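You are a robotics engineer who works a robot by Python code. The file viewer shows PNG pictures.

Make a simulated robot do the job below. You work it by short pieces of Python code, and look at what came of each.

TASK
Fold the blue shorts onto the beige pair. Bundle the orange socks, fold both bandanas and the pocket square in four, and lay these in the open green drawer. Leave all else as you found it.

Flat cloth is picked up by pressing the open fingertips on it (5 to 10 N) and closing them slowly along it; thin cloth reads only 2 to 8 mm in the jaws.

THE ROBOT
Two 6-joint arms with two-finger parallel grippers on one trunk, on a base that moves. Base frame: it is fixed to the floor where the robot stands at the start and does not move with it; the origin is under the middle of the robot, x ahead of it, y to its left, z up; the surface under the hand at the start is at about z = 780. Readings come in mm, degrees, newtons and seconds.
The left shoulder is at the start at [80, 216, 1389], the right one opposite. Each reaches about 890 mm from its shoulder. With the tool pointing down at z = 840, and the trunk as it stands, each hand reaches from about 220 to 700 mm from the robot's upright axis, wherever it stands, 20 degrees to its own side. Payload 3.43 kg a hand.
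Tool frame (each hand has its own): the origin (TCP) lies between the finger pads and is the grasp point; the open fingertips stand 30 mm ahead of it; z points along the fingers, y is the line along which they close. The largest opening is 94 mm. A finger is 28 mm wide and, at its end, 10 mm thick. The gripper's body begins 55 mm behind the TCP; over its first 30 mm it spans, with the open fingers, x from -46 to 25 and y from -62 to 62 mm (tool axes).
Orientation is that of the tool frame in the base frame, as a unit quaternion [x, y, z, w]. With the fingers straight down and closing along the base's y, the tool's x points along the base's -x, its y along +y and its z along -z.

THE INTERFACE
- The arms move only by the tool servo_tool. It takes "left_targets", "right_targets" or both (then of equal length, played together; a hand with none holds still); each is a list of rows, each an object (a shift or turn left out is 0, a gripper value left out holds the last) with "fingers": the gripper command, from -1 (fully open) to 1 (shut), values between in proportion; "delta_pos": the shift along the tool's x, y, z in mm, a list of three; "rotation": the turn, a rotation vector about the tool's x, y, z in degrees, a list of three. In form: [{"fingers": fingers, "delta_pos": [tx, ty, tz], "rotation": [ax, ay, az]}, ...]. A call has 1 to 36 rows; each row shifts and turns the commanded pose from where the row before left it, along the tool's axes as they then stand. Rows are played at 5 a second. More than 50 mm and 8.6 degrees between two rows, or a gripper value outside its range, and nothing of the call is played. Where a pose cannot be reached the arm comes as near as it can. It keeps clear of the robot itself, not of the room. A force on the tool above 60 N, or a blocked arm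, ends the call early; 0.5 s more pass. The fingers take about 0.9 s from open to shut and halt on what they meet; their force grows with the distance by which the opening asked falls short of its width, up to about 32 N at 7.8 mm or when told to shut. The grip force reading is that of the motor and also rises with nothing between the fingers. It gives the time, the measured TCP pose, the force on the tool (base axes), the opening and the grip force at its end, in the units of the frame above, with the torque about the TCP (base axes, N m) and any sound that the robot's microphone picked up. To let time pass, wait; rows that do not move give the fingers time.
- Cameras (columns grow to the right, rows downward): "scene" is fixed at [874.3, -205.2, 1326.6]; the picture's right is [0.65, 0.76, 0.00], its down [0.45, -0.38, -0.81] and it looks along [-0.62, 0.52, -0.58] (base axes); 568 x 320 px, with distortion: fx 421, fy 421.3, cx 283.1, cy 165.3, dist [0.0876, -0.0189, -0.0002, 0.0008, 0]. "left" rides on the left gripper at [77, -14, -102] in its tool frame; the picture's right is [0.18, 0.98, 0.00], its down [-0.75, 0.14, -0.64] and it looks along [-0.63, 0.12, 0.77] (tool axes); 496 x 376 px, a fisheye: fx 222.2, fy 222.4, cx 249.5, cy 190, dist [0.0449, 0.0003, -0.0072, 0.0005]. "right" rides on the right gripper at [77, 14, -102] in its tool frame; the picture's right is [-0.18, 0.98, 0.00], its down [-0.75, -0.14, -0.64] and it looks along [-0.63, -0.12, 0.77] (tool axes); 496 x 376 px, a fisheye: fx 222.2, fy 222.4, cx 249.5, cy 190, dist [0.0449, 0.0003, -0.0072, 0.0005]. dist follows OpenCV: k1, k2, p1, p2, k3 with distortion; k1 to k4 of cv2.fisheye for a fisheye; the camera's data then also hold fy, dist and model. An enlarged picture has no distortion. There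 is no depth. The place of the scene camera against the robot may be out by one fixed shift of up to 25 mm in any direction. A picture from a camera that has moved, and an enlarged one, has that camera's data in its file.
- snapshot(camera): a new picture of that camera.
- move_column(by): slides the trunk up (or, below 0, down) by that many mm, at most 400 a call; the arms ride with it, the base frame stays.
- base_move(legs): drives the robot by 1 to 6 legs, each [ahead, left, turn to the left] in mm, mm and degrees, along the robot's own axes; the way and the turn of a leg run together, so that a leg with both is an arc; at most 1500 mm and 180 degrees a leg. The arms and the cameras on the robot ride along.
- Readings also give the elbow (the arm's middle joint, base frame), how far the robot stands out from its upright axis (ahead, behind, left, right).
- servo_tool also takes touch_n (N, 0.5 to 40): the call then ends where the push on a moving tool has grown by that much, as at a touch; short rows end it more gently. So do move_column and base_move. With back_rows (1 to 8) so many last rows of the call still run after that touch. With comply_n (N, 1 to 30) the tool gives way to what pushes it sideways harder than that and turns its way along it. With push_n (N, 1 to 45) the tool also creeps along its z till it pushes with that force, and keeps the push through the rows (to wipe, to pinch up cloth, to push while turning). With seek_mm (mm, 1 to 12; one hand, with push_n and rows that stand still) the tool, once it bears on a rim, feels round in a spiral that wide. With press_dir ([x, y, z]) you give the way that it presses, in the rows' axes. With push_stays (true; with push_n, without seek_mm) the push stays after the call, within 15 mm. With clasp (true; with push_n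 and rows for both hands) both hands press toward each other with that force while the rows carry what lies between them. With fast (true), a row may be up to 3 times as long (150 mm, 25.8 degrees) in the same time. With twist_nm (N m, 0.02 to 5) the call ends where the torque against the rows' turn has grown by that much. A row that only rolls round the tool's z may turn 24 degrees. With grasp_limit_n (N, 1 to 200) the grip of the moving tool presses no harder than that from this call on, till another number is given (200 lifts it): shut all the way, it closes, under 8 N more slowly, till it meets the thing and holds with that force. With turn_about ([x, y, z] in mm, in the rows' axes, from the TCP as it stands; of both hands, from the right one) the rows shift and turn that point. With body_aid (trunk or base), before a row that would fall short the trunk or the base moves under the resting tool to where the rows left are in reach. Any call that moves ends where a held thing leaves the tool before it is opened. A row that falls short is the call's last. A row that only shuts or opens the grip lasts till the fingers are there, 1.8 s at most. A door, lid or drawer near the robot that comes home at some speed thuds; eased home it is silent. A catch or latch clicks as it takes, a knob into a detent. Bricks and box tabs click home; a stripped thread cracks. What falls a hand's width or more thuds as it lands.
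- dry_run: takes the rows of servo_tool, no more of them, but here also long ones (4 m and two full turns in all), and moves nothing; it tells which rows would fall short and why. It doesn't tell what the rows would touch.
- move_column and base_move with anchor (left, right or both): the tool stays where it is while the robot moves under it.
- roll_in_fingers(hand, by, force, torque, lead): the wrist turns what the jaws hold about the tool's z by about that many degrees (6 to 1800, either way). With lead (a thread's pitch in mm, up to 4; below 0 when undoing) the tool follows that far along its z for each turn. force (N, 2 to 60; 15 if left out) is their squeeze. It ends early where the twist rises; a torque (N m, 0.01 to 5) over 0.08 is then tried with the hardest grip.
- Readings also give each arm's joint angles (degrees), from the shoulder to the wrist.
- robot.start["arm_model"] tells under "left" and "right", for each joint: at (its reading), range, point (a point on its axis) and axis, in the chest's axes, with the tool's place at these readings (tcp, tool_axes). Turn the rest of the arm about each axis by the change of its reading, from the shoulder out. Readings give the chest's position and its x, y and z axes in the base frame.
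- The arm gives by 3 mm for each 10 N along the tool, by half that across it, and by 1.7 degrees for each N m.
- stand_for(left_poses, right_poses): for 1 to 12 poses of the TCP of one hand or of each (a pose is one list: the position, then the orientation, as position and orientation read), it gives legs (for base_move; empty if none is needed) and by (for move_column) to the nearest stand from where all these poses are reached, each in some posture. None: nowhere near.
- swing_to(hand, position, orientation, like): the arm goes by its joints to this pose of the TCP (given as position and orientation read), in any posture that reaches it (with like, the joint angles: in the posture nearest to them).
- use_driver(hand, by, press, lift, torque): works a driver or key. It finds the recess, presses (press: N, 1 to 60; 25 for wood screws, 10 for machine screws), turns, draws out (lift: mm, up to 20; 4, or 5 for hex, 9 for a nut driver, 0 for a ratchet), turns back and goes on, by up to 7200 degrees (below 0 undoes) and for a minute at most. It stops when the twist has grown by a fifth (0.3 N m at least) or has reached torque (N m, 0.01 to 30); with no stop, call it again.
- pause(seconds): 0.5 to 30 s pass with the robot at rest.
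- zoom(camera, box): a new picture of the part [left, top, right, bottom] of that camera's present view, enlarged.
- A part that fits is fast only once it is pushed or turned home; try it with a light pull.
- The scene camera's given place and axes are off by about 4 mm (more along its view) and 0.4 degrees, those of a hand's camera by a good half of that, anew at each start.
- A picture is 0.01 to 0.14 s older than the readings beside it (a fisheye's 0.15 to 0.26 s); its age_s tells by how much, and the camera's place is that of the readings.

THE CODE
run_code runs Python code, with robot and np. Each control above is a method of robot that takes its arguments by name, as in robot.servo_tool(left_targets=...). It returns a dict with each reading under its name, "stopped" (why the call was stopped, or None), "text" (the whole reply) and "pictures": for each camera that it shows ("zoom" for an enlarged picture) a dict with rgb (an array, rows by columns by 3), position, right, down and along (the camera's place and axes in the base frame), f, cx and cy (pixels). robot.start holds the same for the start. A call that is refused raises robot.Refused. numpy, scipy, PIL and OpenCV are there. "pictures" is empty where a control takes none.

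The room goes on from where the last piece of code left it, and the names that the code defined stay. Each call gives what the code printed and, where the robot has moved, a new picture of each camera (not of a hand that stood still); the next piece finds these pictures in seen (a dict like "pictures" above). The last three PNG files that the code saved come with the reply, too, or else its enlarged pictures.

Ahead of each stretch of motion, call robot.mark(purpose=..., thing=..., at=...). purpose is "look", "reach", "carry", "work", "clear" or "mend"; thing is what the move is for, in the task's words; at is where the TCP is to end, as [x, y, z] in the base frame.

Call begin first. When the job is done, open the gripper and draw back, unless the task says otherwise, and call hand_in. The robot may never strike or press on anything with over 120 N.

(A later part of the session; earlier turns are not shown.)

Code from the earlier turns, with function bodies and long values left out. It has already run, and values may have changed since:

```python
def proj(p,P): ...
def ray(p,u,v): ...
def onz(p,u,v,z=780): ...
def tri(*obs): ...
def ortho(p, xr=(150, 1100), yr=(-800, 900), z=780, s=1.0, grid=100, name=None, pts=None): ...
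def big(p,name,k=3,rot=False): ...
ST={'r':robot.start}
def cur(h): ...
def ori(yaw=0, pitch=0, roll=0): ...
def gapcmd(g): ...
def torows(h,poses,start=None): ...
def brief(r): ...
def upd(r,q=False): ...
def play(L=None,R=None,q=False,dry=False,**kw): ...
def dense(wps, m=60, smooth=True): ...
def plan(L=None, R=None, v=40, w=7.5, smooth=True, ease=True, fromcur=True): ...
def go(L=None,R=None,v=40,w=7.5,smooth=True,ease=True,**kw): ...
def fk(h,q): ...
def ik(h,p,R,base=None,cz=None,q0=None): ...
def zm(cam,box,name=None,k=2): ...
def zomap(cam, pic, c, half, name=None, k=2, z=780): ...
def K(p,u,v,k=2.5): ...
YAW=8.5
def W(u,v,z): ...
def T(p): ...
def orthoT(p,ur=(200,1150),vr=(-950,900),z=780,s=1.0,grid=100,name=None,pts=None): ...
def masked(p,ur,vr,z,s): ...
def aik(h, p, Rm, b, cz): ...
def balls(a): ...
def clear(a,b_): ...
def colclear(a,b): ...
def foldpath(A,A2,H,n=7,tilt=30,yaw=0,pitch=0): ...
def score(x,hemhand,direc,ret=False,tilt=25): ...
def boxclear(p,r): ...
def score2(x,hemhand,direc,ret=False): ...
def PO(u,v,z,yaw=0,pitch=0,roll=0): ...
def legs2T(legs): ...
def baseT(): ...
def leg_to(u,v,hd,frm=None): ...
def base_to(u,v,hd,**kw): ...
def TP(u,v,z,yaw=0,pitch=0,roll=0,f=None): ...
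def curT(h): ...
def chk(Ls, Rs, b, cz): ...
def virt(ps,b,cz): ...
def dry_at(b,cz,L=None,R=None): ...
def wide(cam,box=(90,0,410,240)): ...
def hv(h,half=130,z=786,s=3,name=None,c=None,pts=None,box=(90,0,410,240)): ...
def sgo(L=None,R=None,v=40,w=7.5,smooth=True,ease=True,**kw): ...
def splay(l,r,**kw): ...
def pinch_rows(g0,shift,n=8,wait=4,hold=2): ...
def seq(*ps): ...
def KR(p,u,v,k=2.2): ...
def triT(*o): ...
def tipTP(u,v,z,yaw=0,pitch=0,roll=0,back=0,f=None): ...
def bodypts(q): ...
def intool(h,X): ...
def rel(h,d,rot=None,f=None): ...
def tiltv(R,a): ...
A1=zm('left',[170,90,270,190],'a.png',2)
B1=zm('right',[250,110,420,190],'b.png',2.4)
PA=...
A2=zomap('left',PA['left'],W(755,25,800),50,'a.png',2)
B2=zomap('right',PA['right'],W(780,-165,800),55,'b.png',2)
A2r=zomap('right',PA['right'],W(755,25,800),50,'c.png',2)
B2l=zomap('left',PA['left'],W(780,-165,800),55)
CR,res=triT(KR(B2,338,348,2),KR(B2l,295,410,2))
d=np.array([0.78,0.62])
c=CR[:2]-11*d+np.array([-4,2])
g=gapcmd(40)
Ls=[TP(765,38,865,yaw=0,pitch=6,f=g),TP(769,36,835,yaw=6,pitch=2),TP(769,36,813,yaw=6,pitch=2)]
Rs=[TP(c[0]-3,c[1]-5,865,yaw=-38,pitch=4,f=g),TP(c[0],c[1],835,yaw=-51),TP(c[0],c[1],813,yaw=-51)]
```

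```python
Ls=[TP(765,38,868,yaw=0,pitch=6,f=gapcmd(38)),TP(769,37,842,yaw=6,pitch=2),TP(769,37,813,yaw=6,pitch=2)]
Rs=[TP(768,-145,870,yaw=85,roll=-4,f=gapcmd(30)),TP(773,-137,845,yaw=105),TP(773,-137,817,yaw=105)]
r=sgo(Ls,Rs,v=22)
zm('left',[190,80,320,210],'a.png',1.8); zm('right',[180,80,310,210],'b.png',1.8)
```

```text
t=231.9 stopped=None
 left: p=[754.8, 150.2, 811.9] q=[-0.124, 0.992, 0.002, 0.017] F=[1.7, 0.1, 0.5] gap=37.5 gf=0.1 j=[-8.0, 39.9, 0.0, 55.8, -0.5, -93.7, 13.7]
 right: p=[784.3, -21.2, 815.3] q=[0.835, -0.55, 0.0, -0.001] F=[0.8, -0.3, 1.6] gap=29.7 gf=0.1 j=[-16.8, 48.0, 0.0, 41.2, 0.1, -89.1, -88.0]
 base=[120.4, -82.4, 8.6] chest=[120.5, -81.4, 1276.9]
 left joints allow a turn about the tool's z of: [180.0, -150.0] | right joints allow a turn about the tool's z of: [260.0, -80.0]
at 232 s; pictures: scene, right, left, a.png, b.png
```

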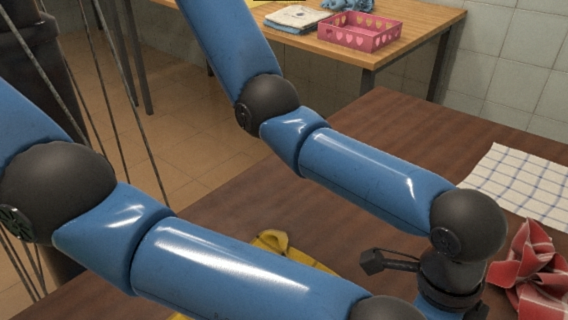

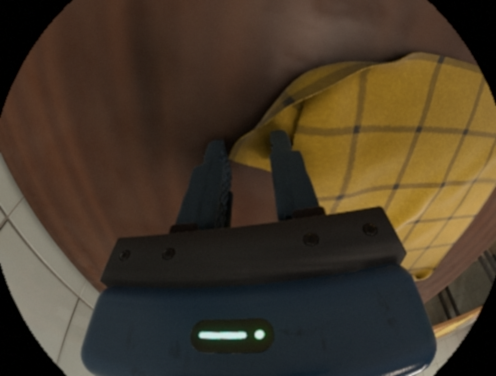

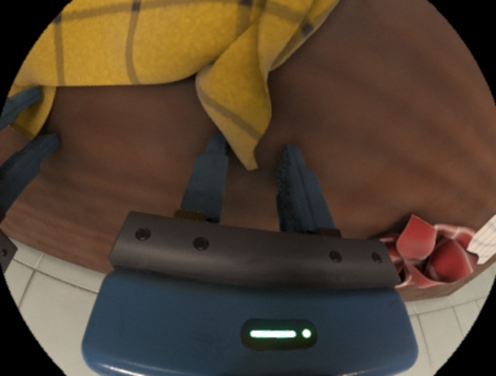

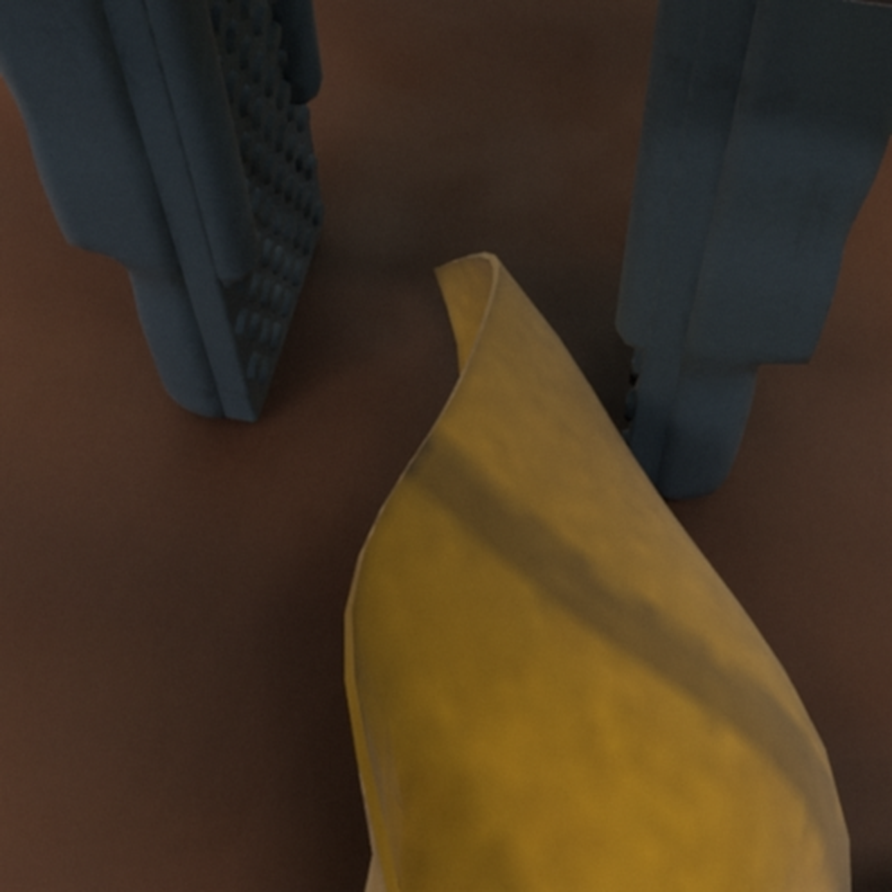

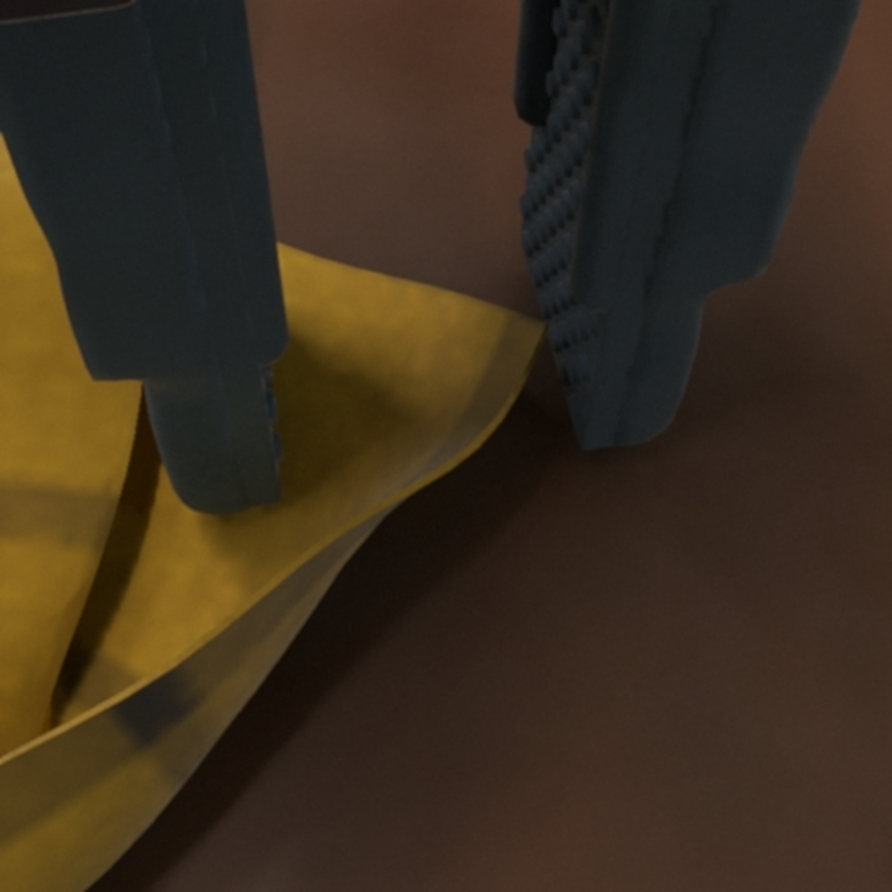

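```python
robot.mark(purpose='work',thing='yellow bandana',at=[float(x) for x in W(822,-208,825)])
play([rel('left',[0,0,0],f=gapcmd(g)) for g in(26,14,0,0,0)],[rel('right',[0,y,0],f=gapcmd(g)) for y,g in((3,20),(6,10),(8,0),(8,0),(8,0))],q=True)
print(ST['r']['left_finger_gap'],ST['r']['right_finger_gap'])
Ls=[TP(780,60,850,yaw=25,pitch=6,roll=-8),TP(795,100,840,yaw=45,pitch=8,roll=-20),TP(800,110,822,yaw=50,pitch=8,roll=-22)]
Rs=[TP(792,-160,850,yaw=92,roll=-6),TP(816,-195,840,yaw=75,pitch=3,roll=-10),TP(824,-205,822,yaw=72,pitch=3,roll=-10)]
r=sgo(Ls,Rs,v=16)
zl_=zm('left',[0,0,496,200],'a.png',2); zr_=zm('right',[60,0,496,200],'b.png',2); zs=zm('scene',[200,190,470,320],'c.png',2)
```

```text
1.6 1.9
t=235.4 stopped=None
 left: p=[774.9, 228.0, 821.5] q=[-0.466, 0.861, -0.133, 0.152] F=[2.0, -1.7, -0.1] gap=1.6 gf=32.1 j=[2.5, 31.2, 0.0, 69.7, 9.4, -79.5, 45.9]
 right: p=[845.4, -80.3, 822.1] q=[-0.642, 0.761, -0.049, 0.077] F=[0.7, 0.9, 0.5] gap=1.9 gf=32.5 j=[-10.4, 47.5, 0.0, 42.8, -2.1, -80.0, -61.3]
 base=[120.4, -82.4, 8.6] chest=[120.4, -81.5, 1276.9]
 left joints allow a turn about the tool's z of: [210.0, -120.0] | right joints allow a turn about the tool's z of: [230.0, -110.0]
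at 235 s; pictures: scene, right, left, a.png, b.png, c.png
```

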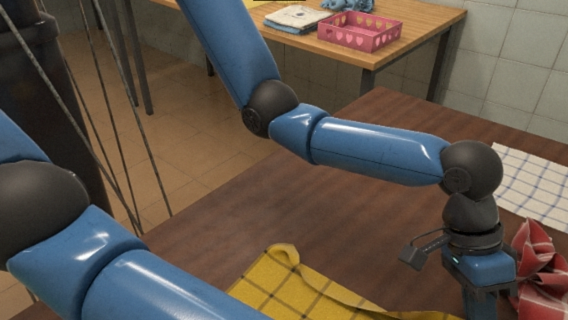

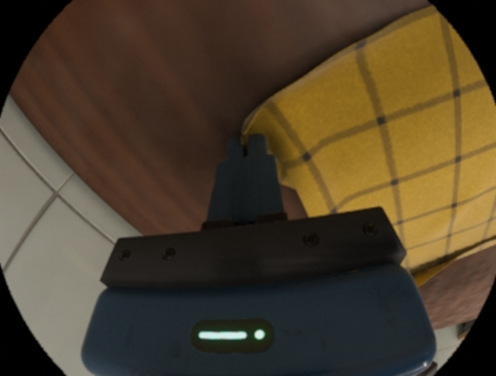

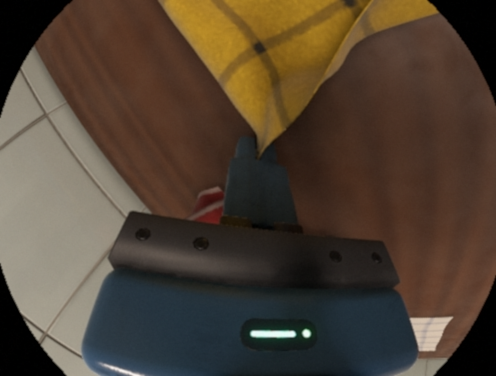

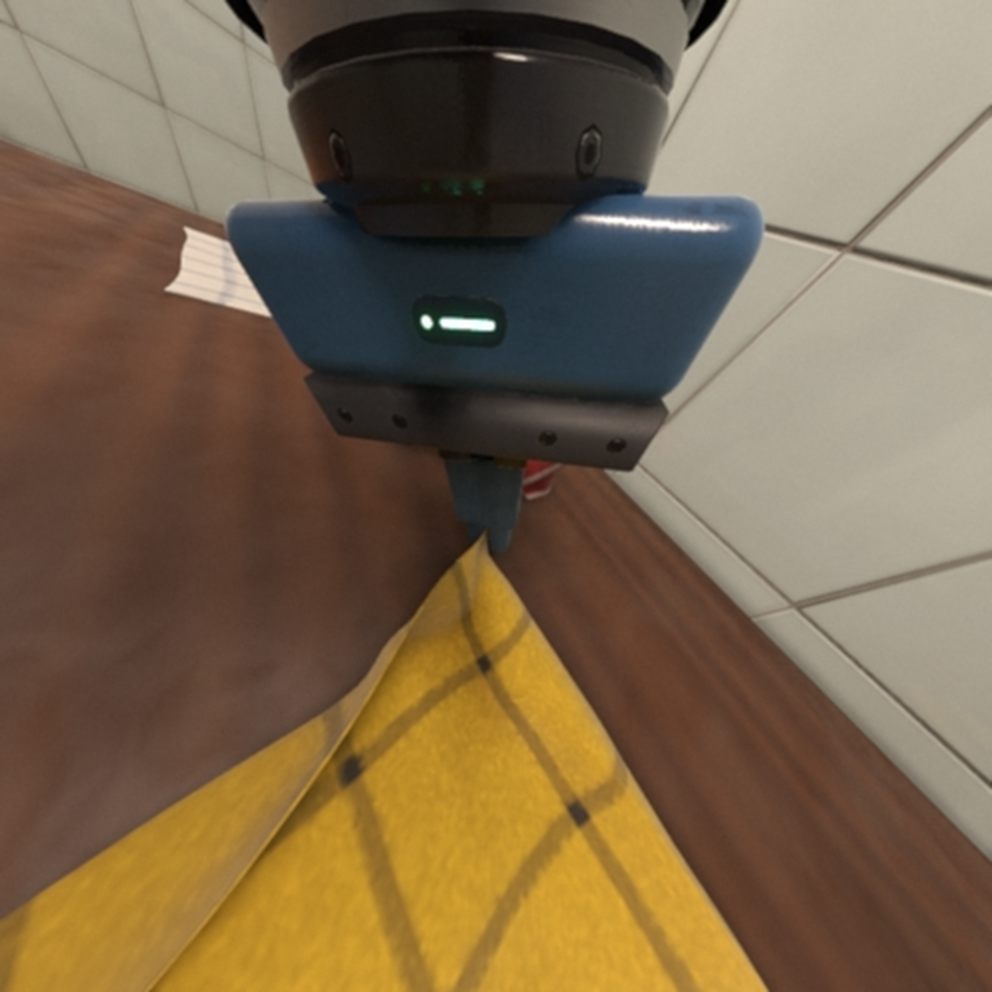

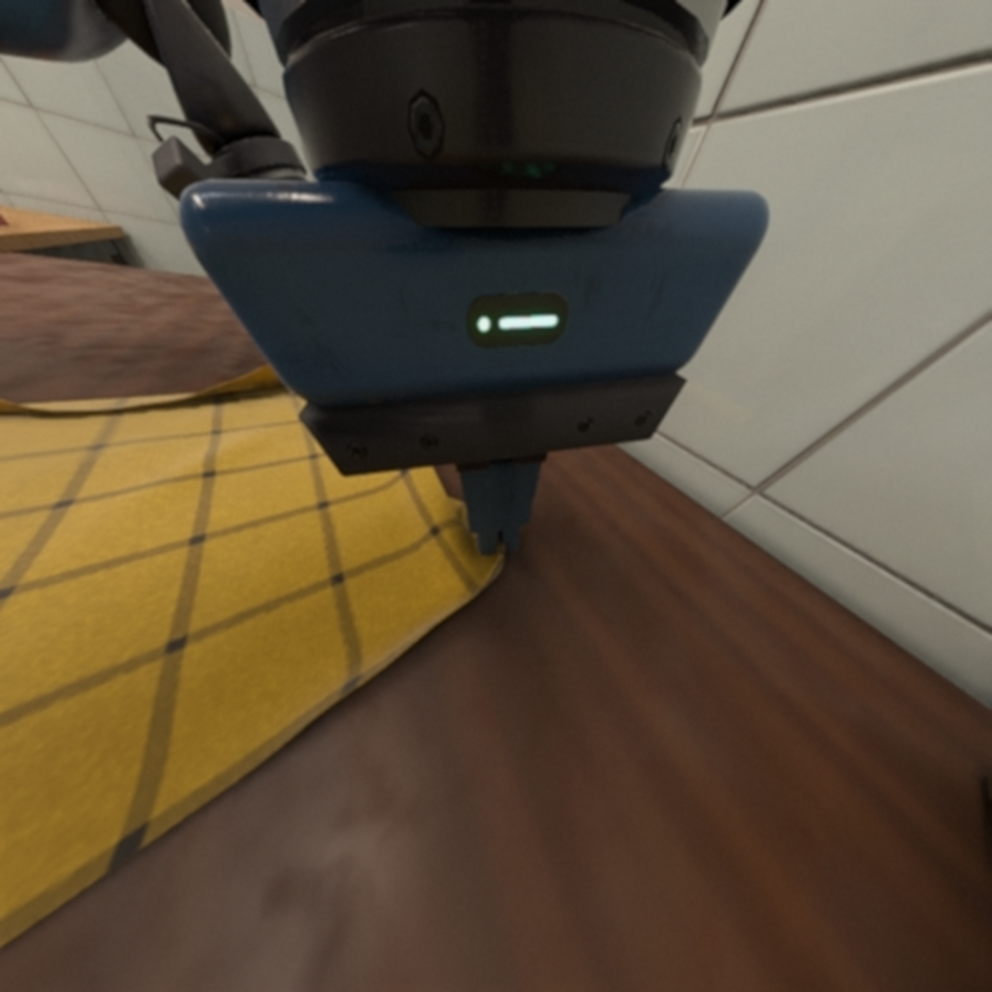

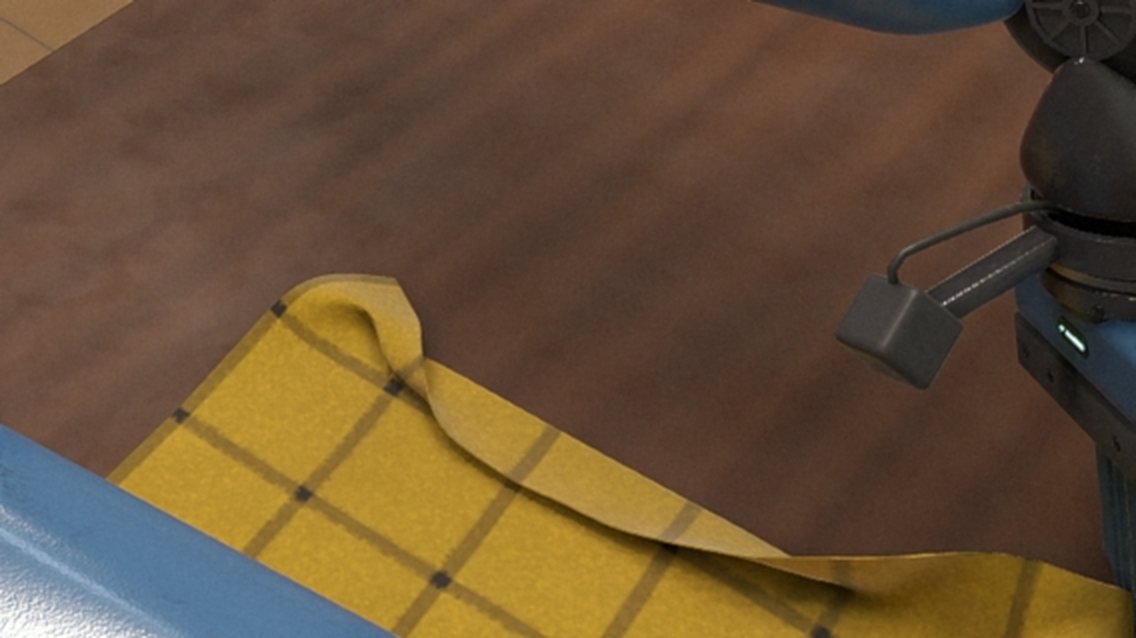

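```python
def TT(u,v,z,yaw,tilt,pitch=0,roll=0,f=None): return (W(u,v,z),tiltv(ori(YAW+yaw,pitch,roll),tilt),f)
robot.mark(purpose='work',thing='yellow bandana',at=[float(x) for x in W(660,-218,985)])
Ls=[TT(772,112,890,62,15,0,-8),TT(700,108,960,78,28),TT(640,103,990,90,35)]
Rs=[TT(796,-207,890,78,15),TT(724,-213,960,85,28),TT(664,-218,990,90,35)]
chk(Ls,Rs,baseT(),1277)
r=sgo(Ls,Rs,v=22)
zs=zm('scene',[180,110,500,320],'a.png',2.2); zl_=zm('left',[0,0,496,200],'b.png',2); zr_=zm('right',[60,0,496,200],'c.png',2)
```

```text
L [772. 112. 890.] [ 1. 34. 81. 93.] vio 0 R [ 796. -207.  890.] [11. 44. 65. 95.] vio 0 arm-arm 168 col 167 box 109
L [700. 108. 960.] [ -1.  26. 107. 105.] vio 0 R [ 724. -213.  960.] [ 13.  31. 100. 103.] vio 0 arm-arm 155 col 126 box 91
L [640. 103. 990.] [ -2.  18. 124. 107.] vio 0 R [ 664. -218.  990.] [ 15.  22. 117. 105.] vio 0 arm-arm 155 col 98 box 83
t=238.5 stopped=None
 left: p=[617.4, 195.8, 990.5] q=[0.721, -0.625, 0.196, -0.227] F=[2.7, -1.9, -1.7] gap=1.6 gf=32.2 j=[-2.5, 12.1, 0.0, 130.2, -1.3, -107.3, 91.4]
 right: p=[688.1, -117.3, 990.8] q=[0.722, -0.623, 0.198, -0.227] F=[1.8, 1.8, 1.3] gap=1.9 gf=32.1 j=[-15.1, 16.4, 0.0, 123.4, -9.2, -105.5, -80.0]
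 base=[120.4, -82.4, 8.6] chest=[120.3, -81.5, 1276.9]
 left joints allow a turn about the tool's z of: [260.0, -80.0] | right joints allow a turn about the tool's z of: [250.0, -90.0]
at 239 s; pictures: scene, right, left, a.png, b.png, c.png
```

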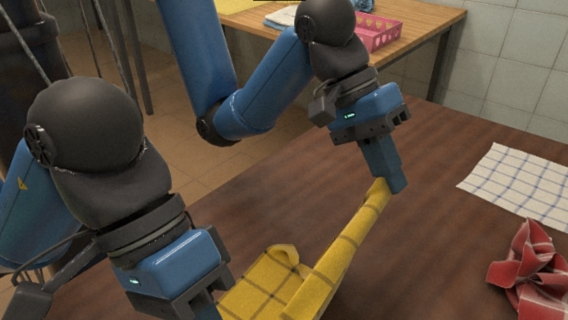

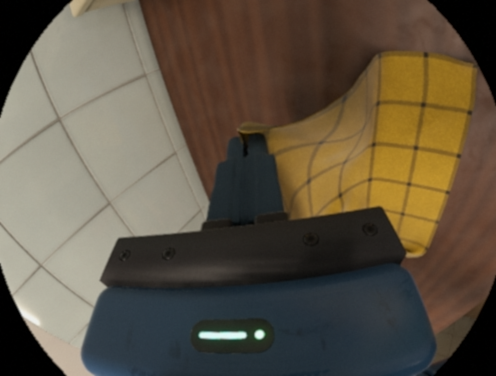

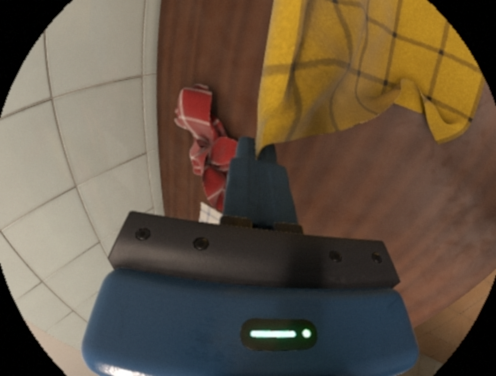

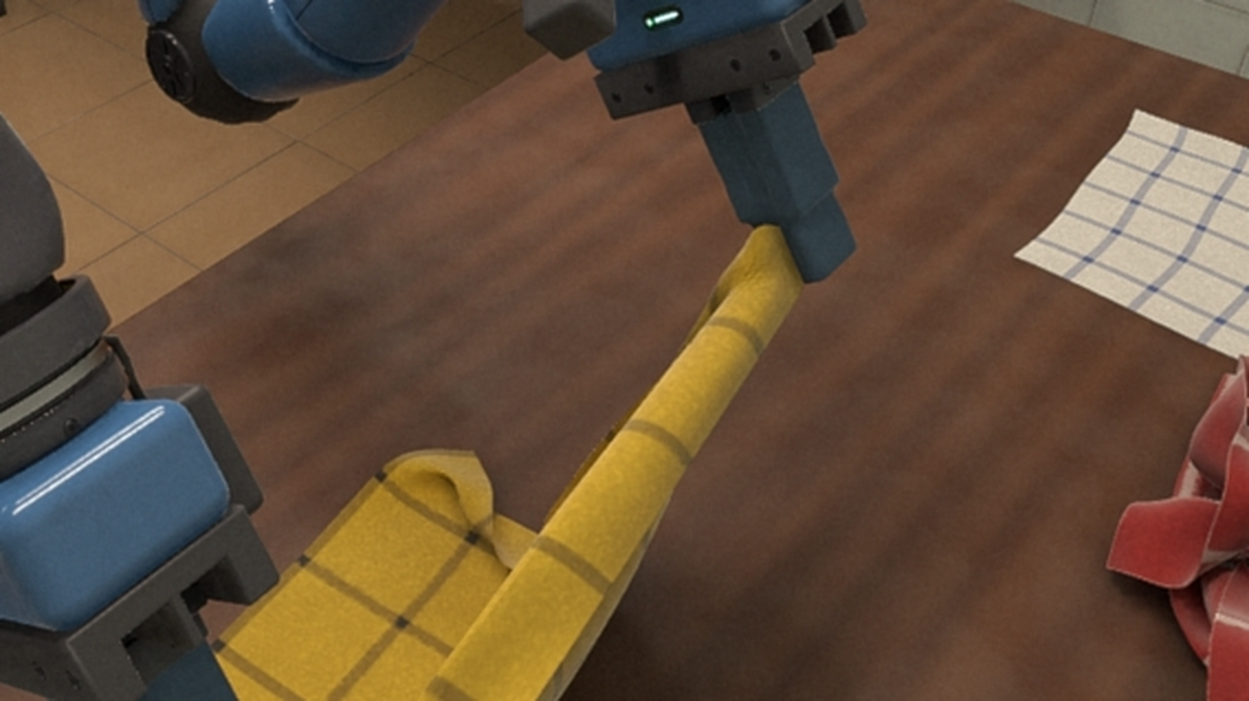

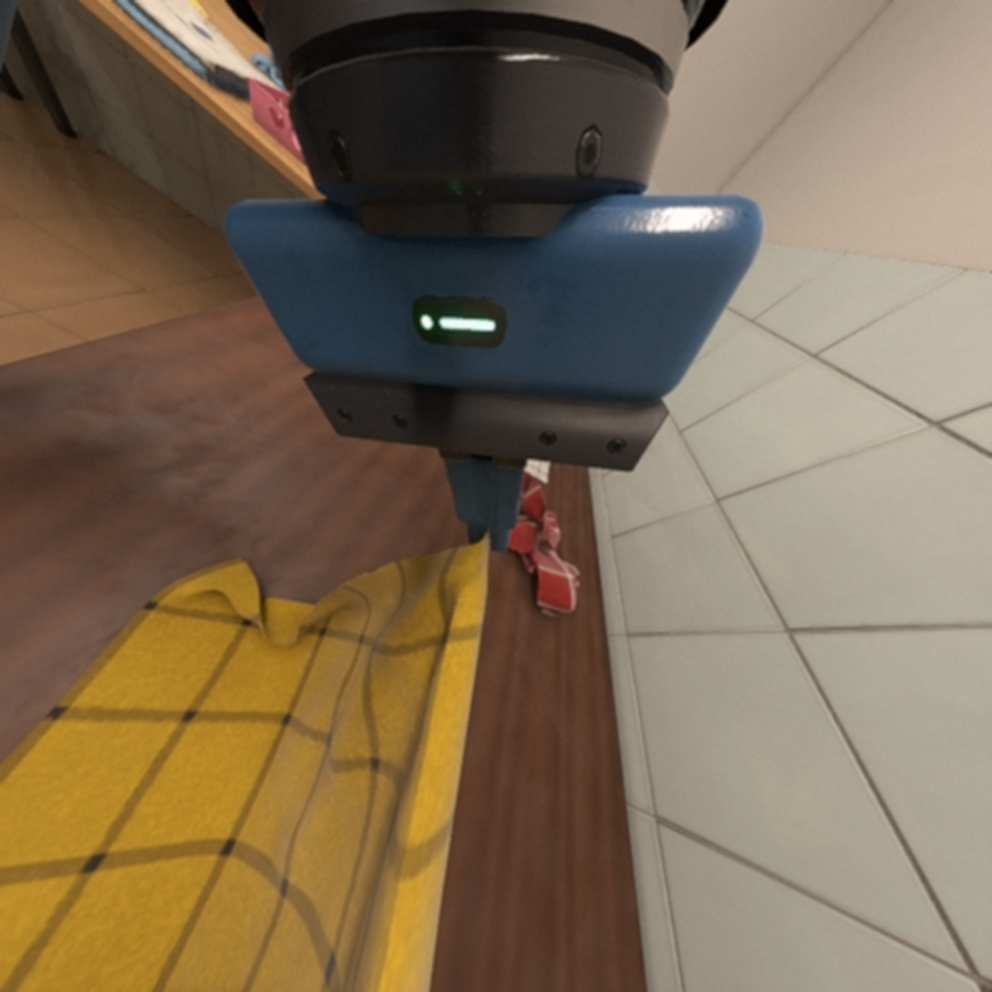

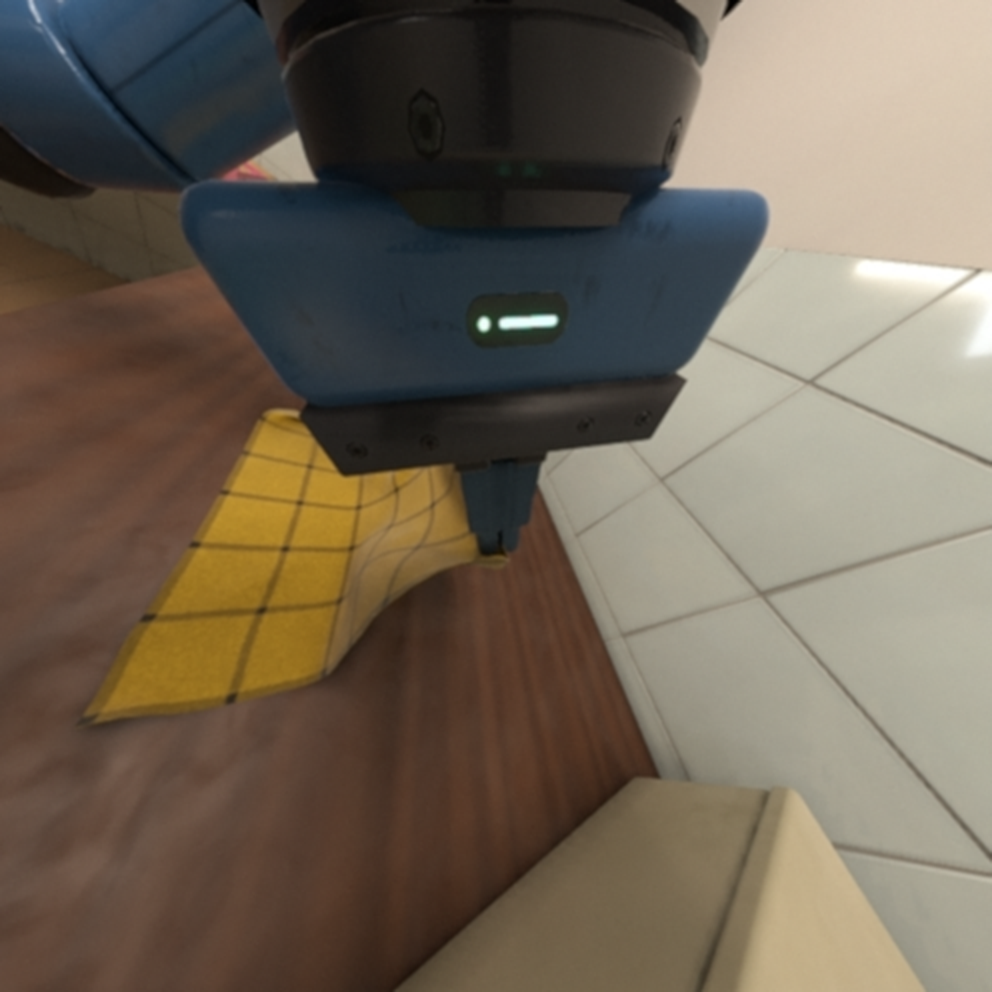

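```python
robot.mark(purpose='work',thing='yellow bandana',at=[float(x) for x in W(664,-218,1085)])
r=upd(robot.move_column(by=95))
zs=zm('scene',[200,60,480,320],'a.png',2); zl_=zm('left',[300,0,496,200],'b.png',2)
```

```text
t=240.4 stopped=None
 left: p=[617.5, 196.4, 1084.9] q=[0.721, -0.625, 0.196, -0.227] F=[2.5, -1.7, -0.6] gap=1.6 gf=32.0 j=[-2.4, 12.2, 0.0, 130.3, -1.2, -107.5, 91.3]
 right: p=[689.0, -117.2, 1084.9] q=[0.722, -0.623, 0.198, -0.227] F=[2.3, -0.1, 0.5] gap=1.9 gf=32.2 j=[-15.1, 16.7, 0.0, 123.3, -9.1, -105.7, -80.0]
 base=[120.4, -82.4, 8.6] chest=[120.5, -81.4, 1370.3]
at 241 s; pictures: scene, right, left, a.png, b.png
```

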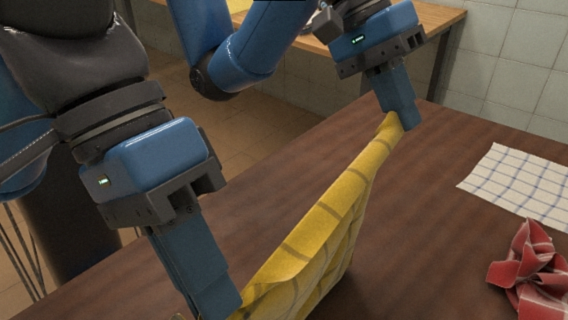

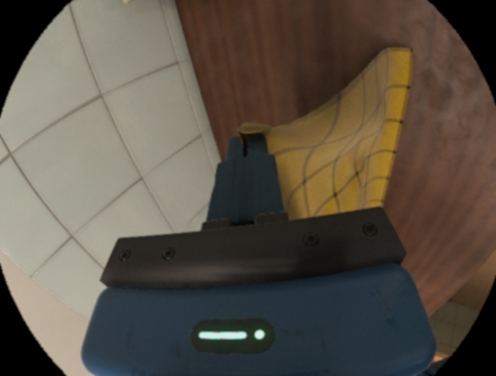

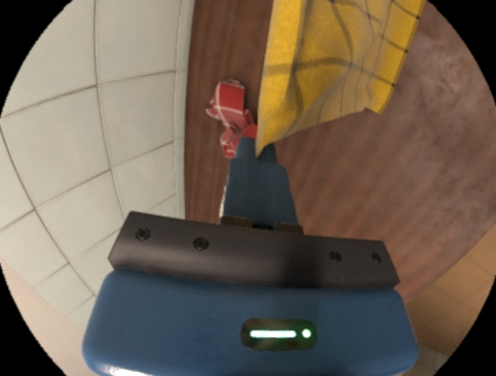

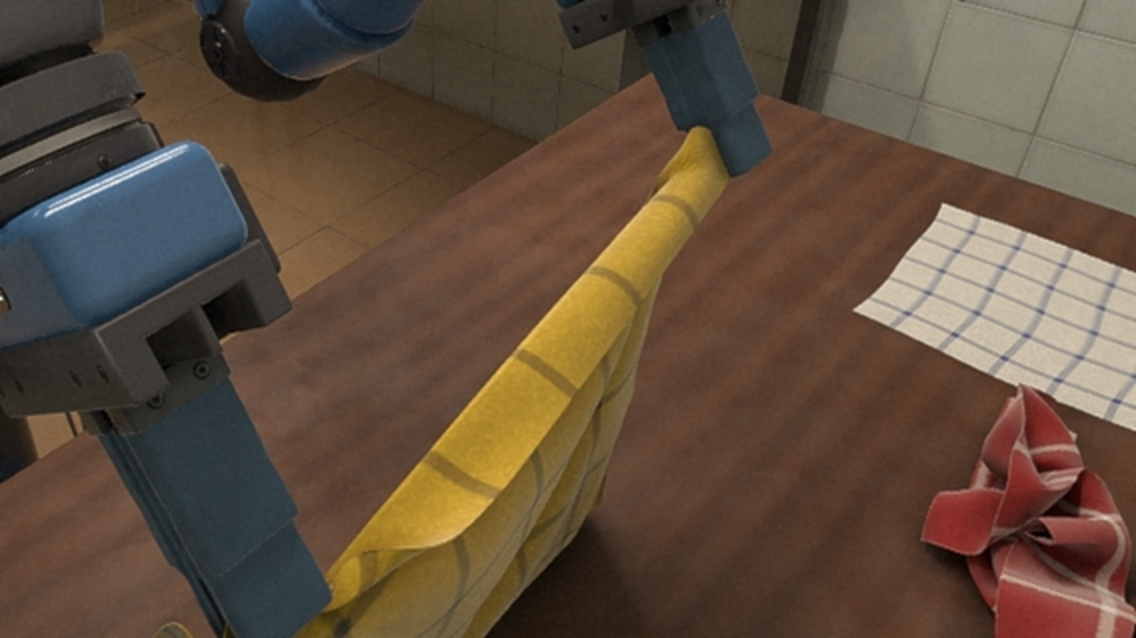

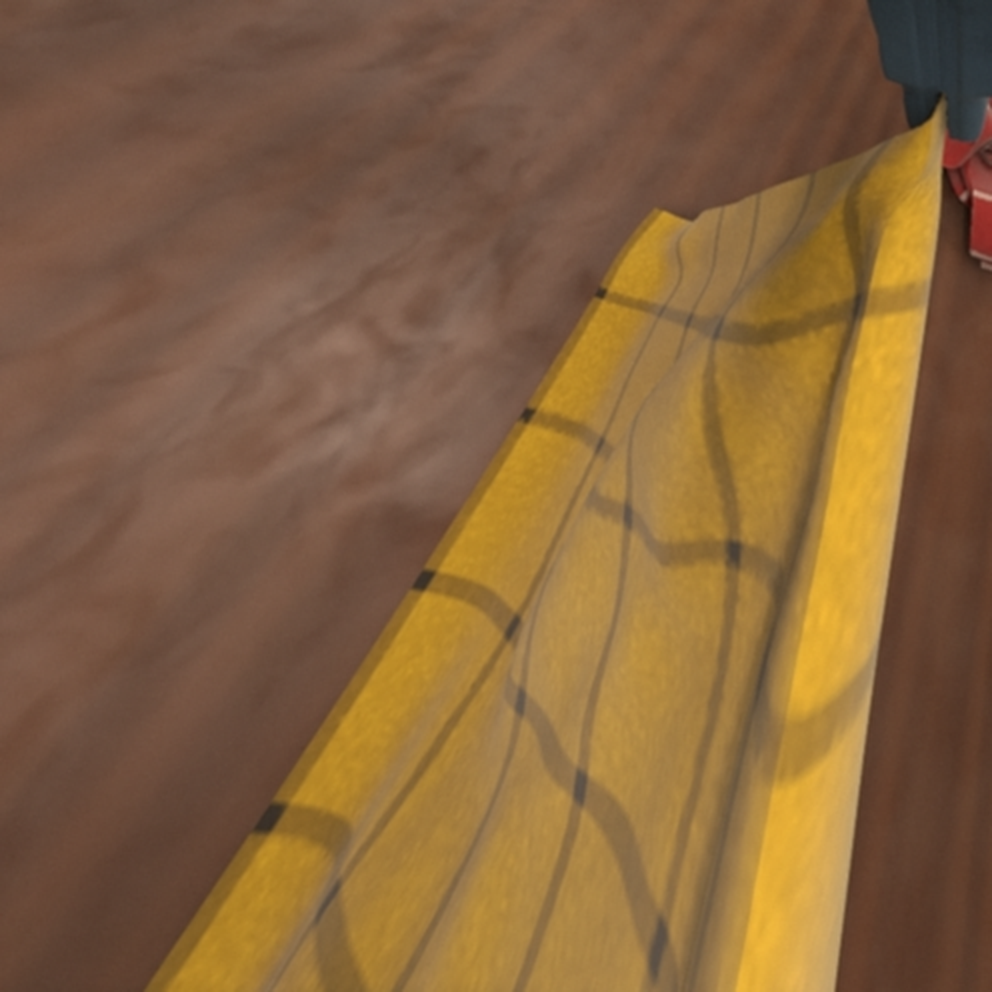

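```python
robot.mark(purpose='work',thing='yellow bandana',at=[float(x) for x in W(900,-232,818)])
Ls=[TT(715,97,1010,82,32),TT(790,93,930,70,28)]; Rs=[TT(739,-224,1010,86,32),TT(812,-228,930,82,28)]
r=sgo(Ls,Rs,v=28,q=True)
upd(robot.move_column(by=-100,anchor='both'),q=True)
Ls=[TT(845,92,860,58,24,0,-6),TT(884,92,820,50,22,0,-10)]; Rs=[TT(866,-229,860,78,26),TT(905,-229,819,76,26)]
chk(Ls,Rs,baseT(),ST['r']['chest position'][2])
r=sgo(Ls,Rs,v=24)
zl_=zm('left',[0,0,496,200],'b.png',1.6); zr_=zm('right',[60,0,496,200],'c.png',1.6)
```

```text
L [845.  92. 860.] [-1. 42. 62. 75.] vio 0 R [ 866. -229.  860.] [ 8. 49. 49. 73.] vio 0 arm-arm 170 col 186 box 102
L [884.  92. 820.] [-0. 50. 39. 60.] vio 0 R [ 905. -229.  819.] [ 8. 64. 13. 51.] vio 17 arm-arm 183 col 215 box 131
Traceback (most recent call last):
  File "code87", line 8, in <module>
    r=sgo(Ls,Rs,v=24)
  File "code25", line 3, in sgo
    l,r=plan(L,R,v,w,smooth,ease); return splay(l,r,**kw)
                                          ~~~~~^^^^^^^^^^
  File "code25", line 11, in splay
    if 'every row is in reach' not in t: raise RuntimeError(t)
                                         ^^^^^^^^^^^^^^^^^^^^^
RuntimeError: right hand would fall short: row 8 (row 8: the arm is stretched; short by 4.0 mm and 0.0 degrees; the last pose is in reach with the trunk moved by -50.0 mm; with body_aid the robot looks for a place from which the rows are in reach)
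at 246 s; pictures: scene, right, left
```

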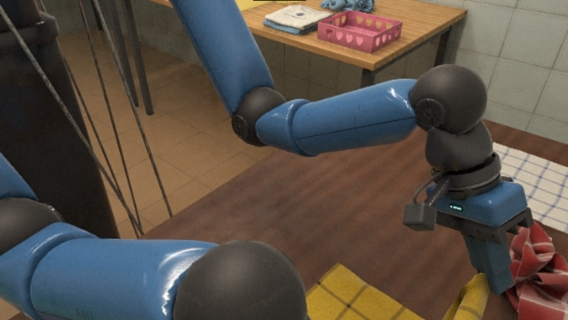

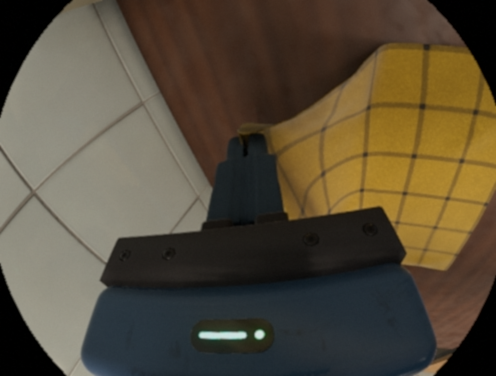

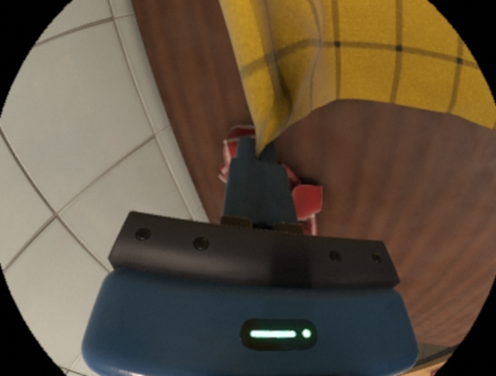

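```python
zr_=zm('right',[250,0,496,300]); orthoT(zr_,(500,950),(-300,180),z=782,s=2,grid=50,name='a.png')
zs=zm('scene',[280,230,480,320]); orthoT(zs,(500,950),(-300,180),z=782,s=2,grid=50,name='b.png')
```

```text
at 246 s; pictures: a.png, b.png
```

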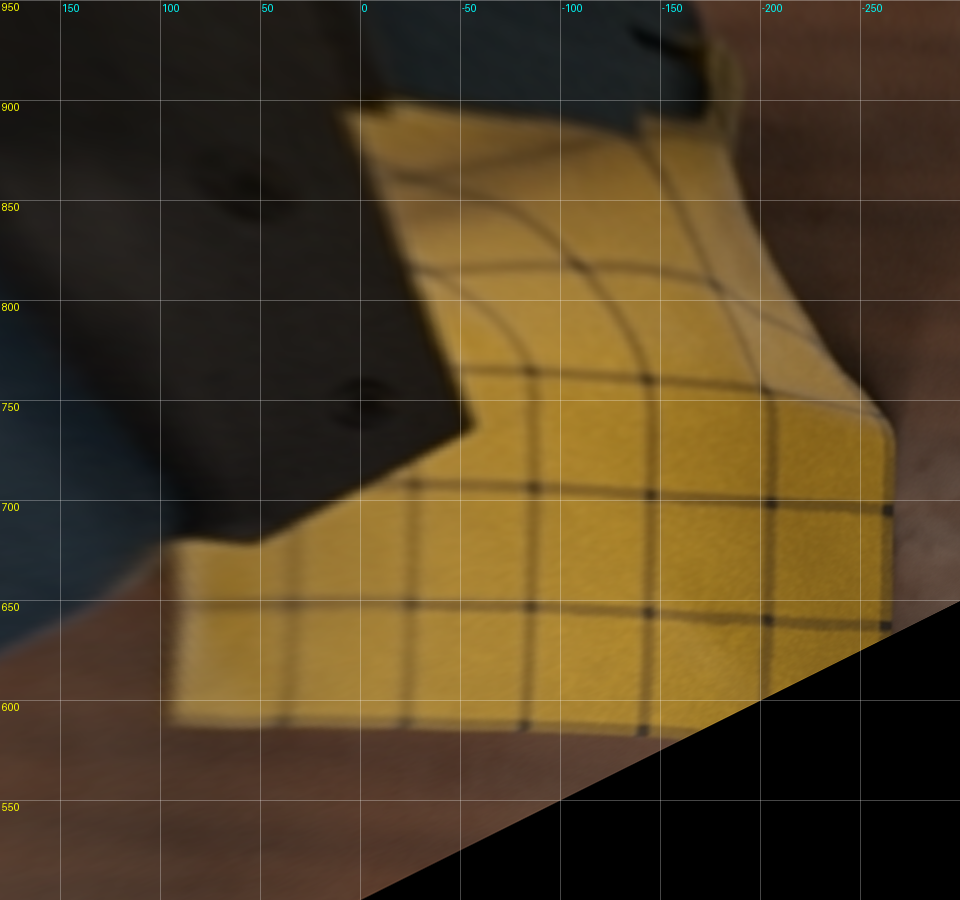

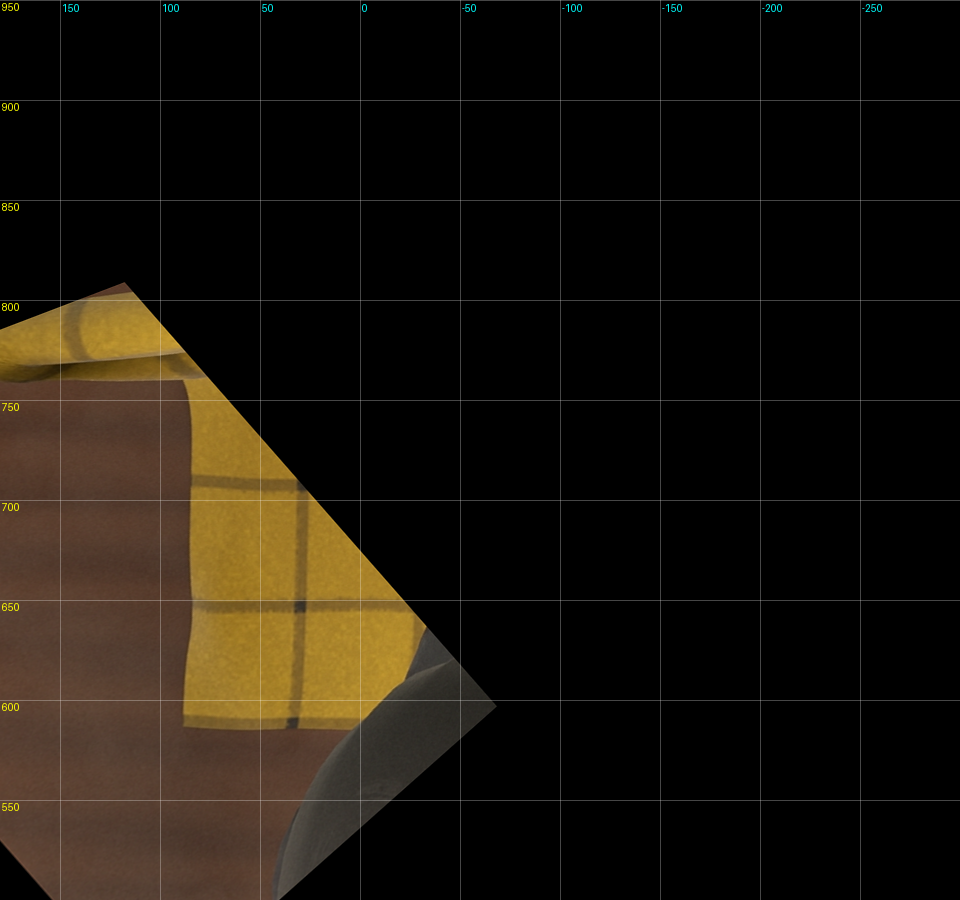

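```python
upd(robot.move_column(by=-35),q=True)
Ls=[TT(862,80,858,58,26,0,-6),TT(908,70,819,50,25,0,-10)]; Rs=[TT(862,-242,858,76,28),TT(896,-252,818,72,28)]
r=sgo(Ls,Rs,v=22)
robot.mark(purpose='clear',thing='yellow bandana',at=[float(x) for x in W(750,-200,900)])
g=gapcmd(26)
play([rel('left',[0,0,-z],f=g) for z in(1,3,3)],[rel('right',[0,-y,-z],f=g) for y,z in((3,1),(6,3),(8,3))],q=True)
Ls=[TT(915,85,850,50,25,0,-8),TT(850,60,905,0,18,f=gapcmd(70)),TT(755,30,905,-70,4)]; Rs=[TT(908,-262,850,72,28),TT(845,-240,905,80,18,f=gapcmd(70)),TT(745,-205,905,88,4)]
r=sgo(Ls,Rs,v=32)
zl_=zm('left',[0,0,496,200]); zr_=zm('right',[0,0,496,200])
orthoT(zl_,(540,1000),(-320,160),z=782,s=2,grid=50,name='a.png');orthoT(zr_,(540,1000),(-320,160),z=782,s=2,grid=50,name='b.png')
```

```text
t=248.9 stopped=None
 left: p=[887.7, 203.4, 818.7] q=[-0.461, 0.84, -0.151, 0.242] F=[1.2, 0.2, -0.6] gap=1.6 gf=32.0 j=[-2.3, 47.9, 0.0, 43.5, 6.0, -58.8, 49.7]
 right: p=[923.2, -117.2, 817.9] q=[-0.627, 0.741, -0.126, 0.204] F=[0.9, -0.2, 0.8] gap=1.9 gf=32.7 j=[-5.7, 48.9, 0.0, 43.0, -3.0, -64.3, -65.7]
 base=[120.4, -82.4, 8.6] chest=[120.3, -81.4, 1235.4]
 left joints allow a turn about the tool's z of: [220.0, -120.0] | right joints allow a turn about the tool's z of: [230.0, -100.0]
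Traceback (most recent call last):
  File "code89", line 9, in <module>
    r=sgo(Ls,Rs,v=32)
  File "code25", line 3, in sgo
    l,r=plan(L,R,v,w,smooth,ease); return splay(l,r,**kw)
                                          ~~~~~^^^^^^^^^^
  File "code25", line 11, in splay
    if 'every row is in reach' not in t: raise RuntimeError(t)
                                         ^^^^^^^^^^^^^^^^^^^^^
RuntimeError: right hand would fall short: row 19 (row 19: joint 5 at its end (1 is at the shoulder); short by 5.0 mm and 1.0 degrees; the last pose is in reach with the trunk moved by 50.0 mm; with body_aid the robot looks for a place from which the rows are in reach)
at 251 s; pictures: scene, right, left
```

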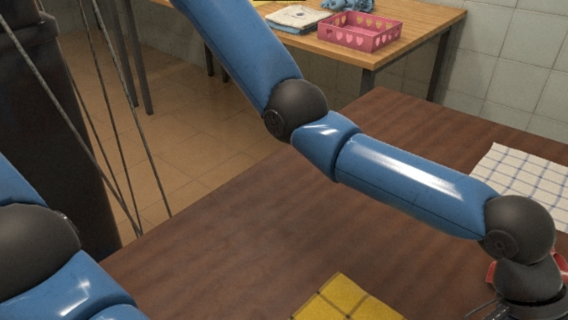

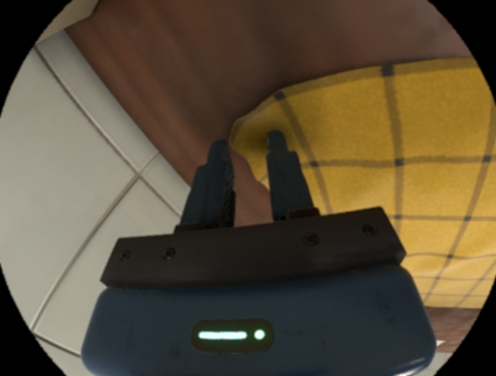

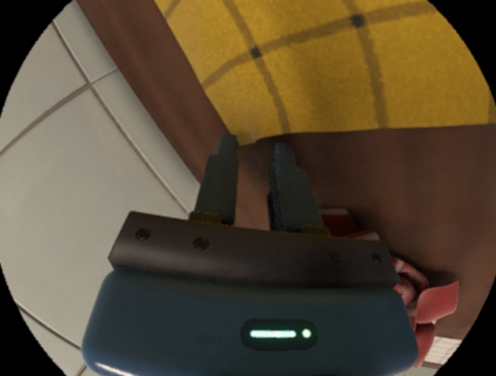

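```python
robot.mark(purpose='reach',thing='yellow bandana',at=[float(x) for x in W(752,-230,870)])
upd(robot.move_column(by=55),q=True)
Ls=[TT(840,60,895,70,14,f=gapcmd(70)),TT(762,48,880,88,2)]; Rs=[TT(830,-240,895,82,14,f=gapcmd(70)),TT(752,-230,880,88,2)]
r=sgo(Ls,Rs,v=32)
zl_=zm('left',[0,0,496,200]); zr_=zm('right',[0,0,496,200])
orthoT(zl_,(540,1000),(-320,160),z=782,s=2,grid=50,name='a.png',pts=[curT('left')]);orthoT(zr_,(540,1000),(-320,160),z=782,s=2,grid=50,name='b.png',pts=[curT('right')])
```

```text
t=254.0 stopped=None
 left: p=[746.4, 160.4, 878.8] q=[0.745, -0.667, 0.011, -0.015] F=[0.6, -0.3, -0.6] gap=69.4 gf=0.0 j=[-7.0, 38.8, 0.0, 67.4, -0.4, -104.1, 94.7]
 right: p=[778.4, -116.1, 880.2] q=[0.744, -0.668, 0.011, -0.016] F=[1.3, -0.3, 0.4] gap=70.2 gf=0.1 j=[-8.5, 37.4, 0.0, 70.2, -0.2, -105.3, -79.3]
 base=[120.4, -82.4, 8.6] chest=[120.9, -81.5, 1290.1]
 left joints allow a turn about the tool's z of: [260.0, -70.0] | right joints allow a turn about the tool's z of: [250.0, -90.0]
at 254 s; pictures: scene, right, left, a.png, b.png
```

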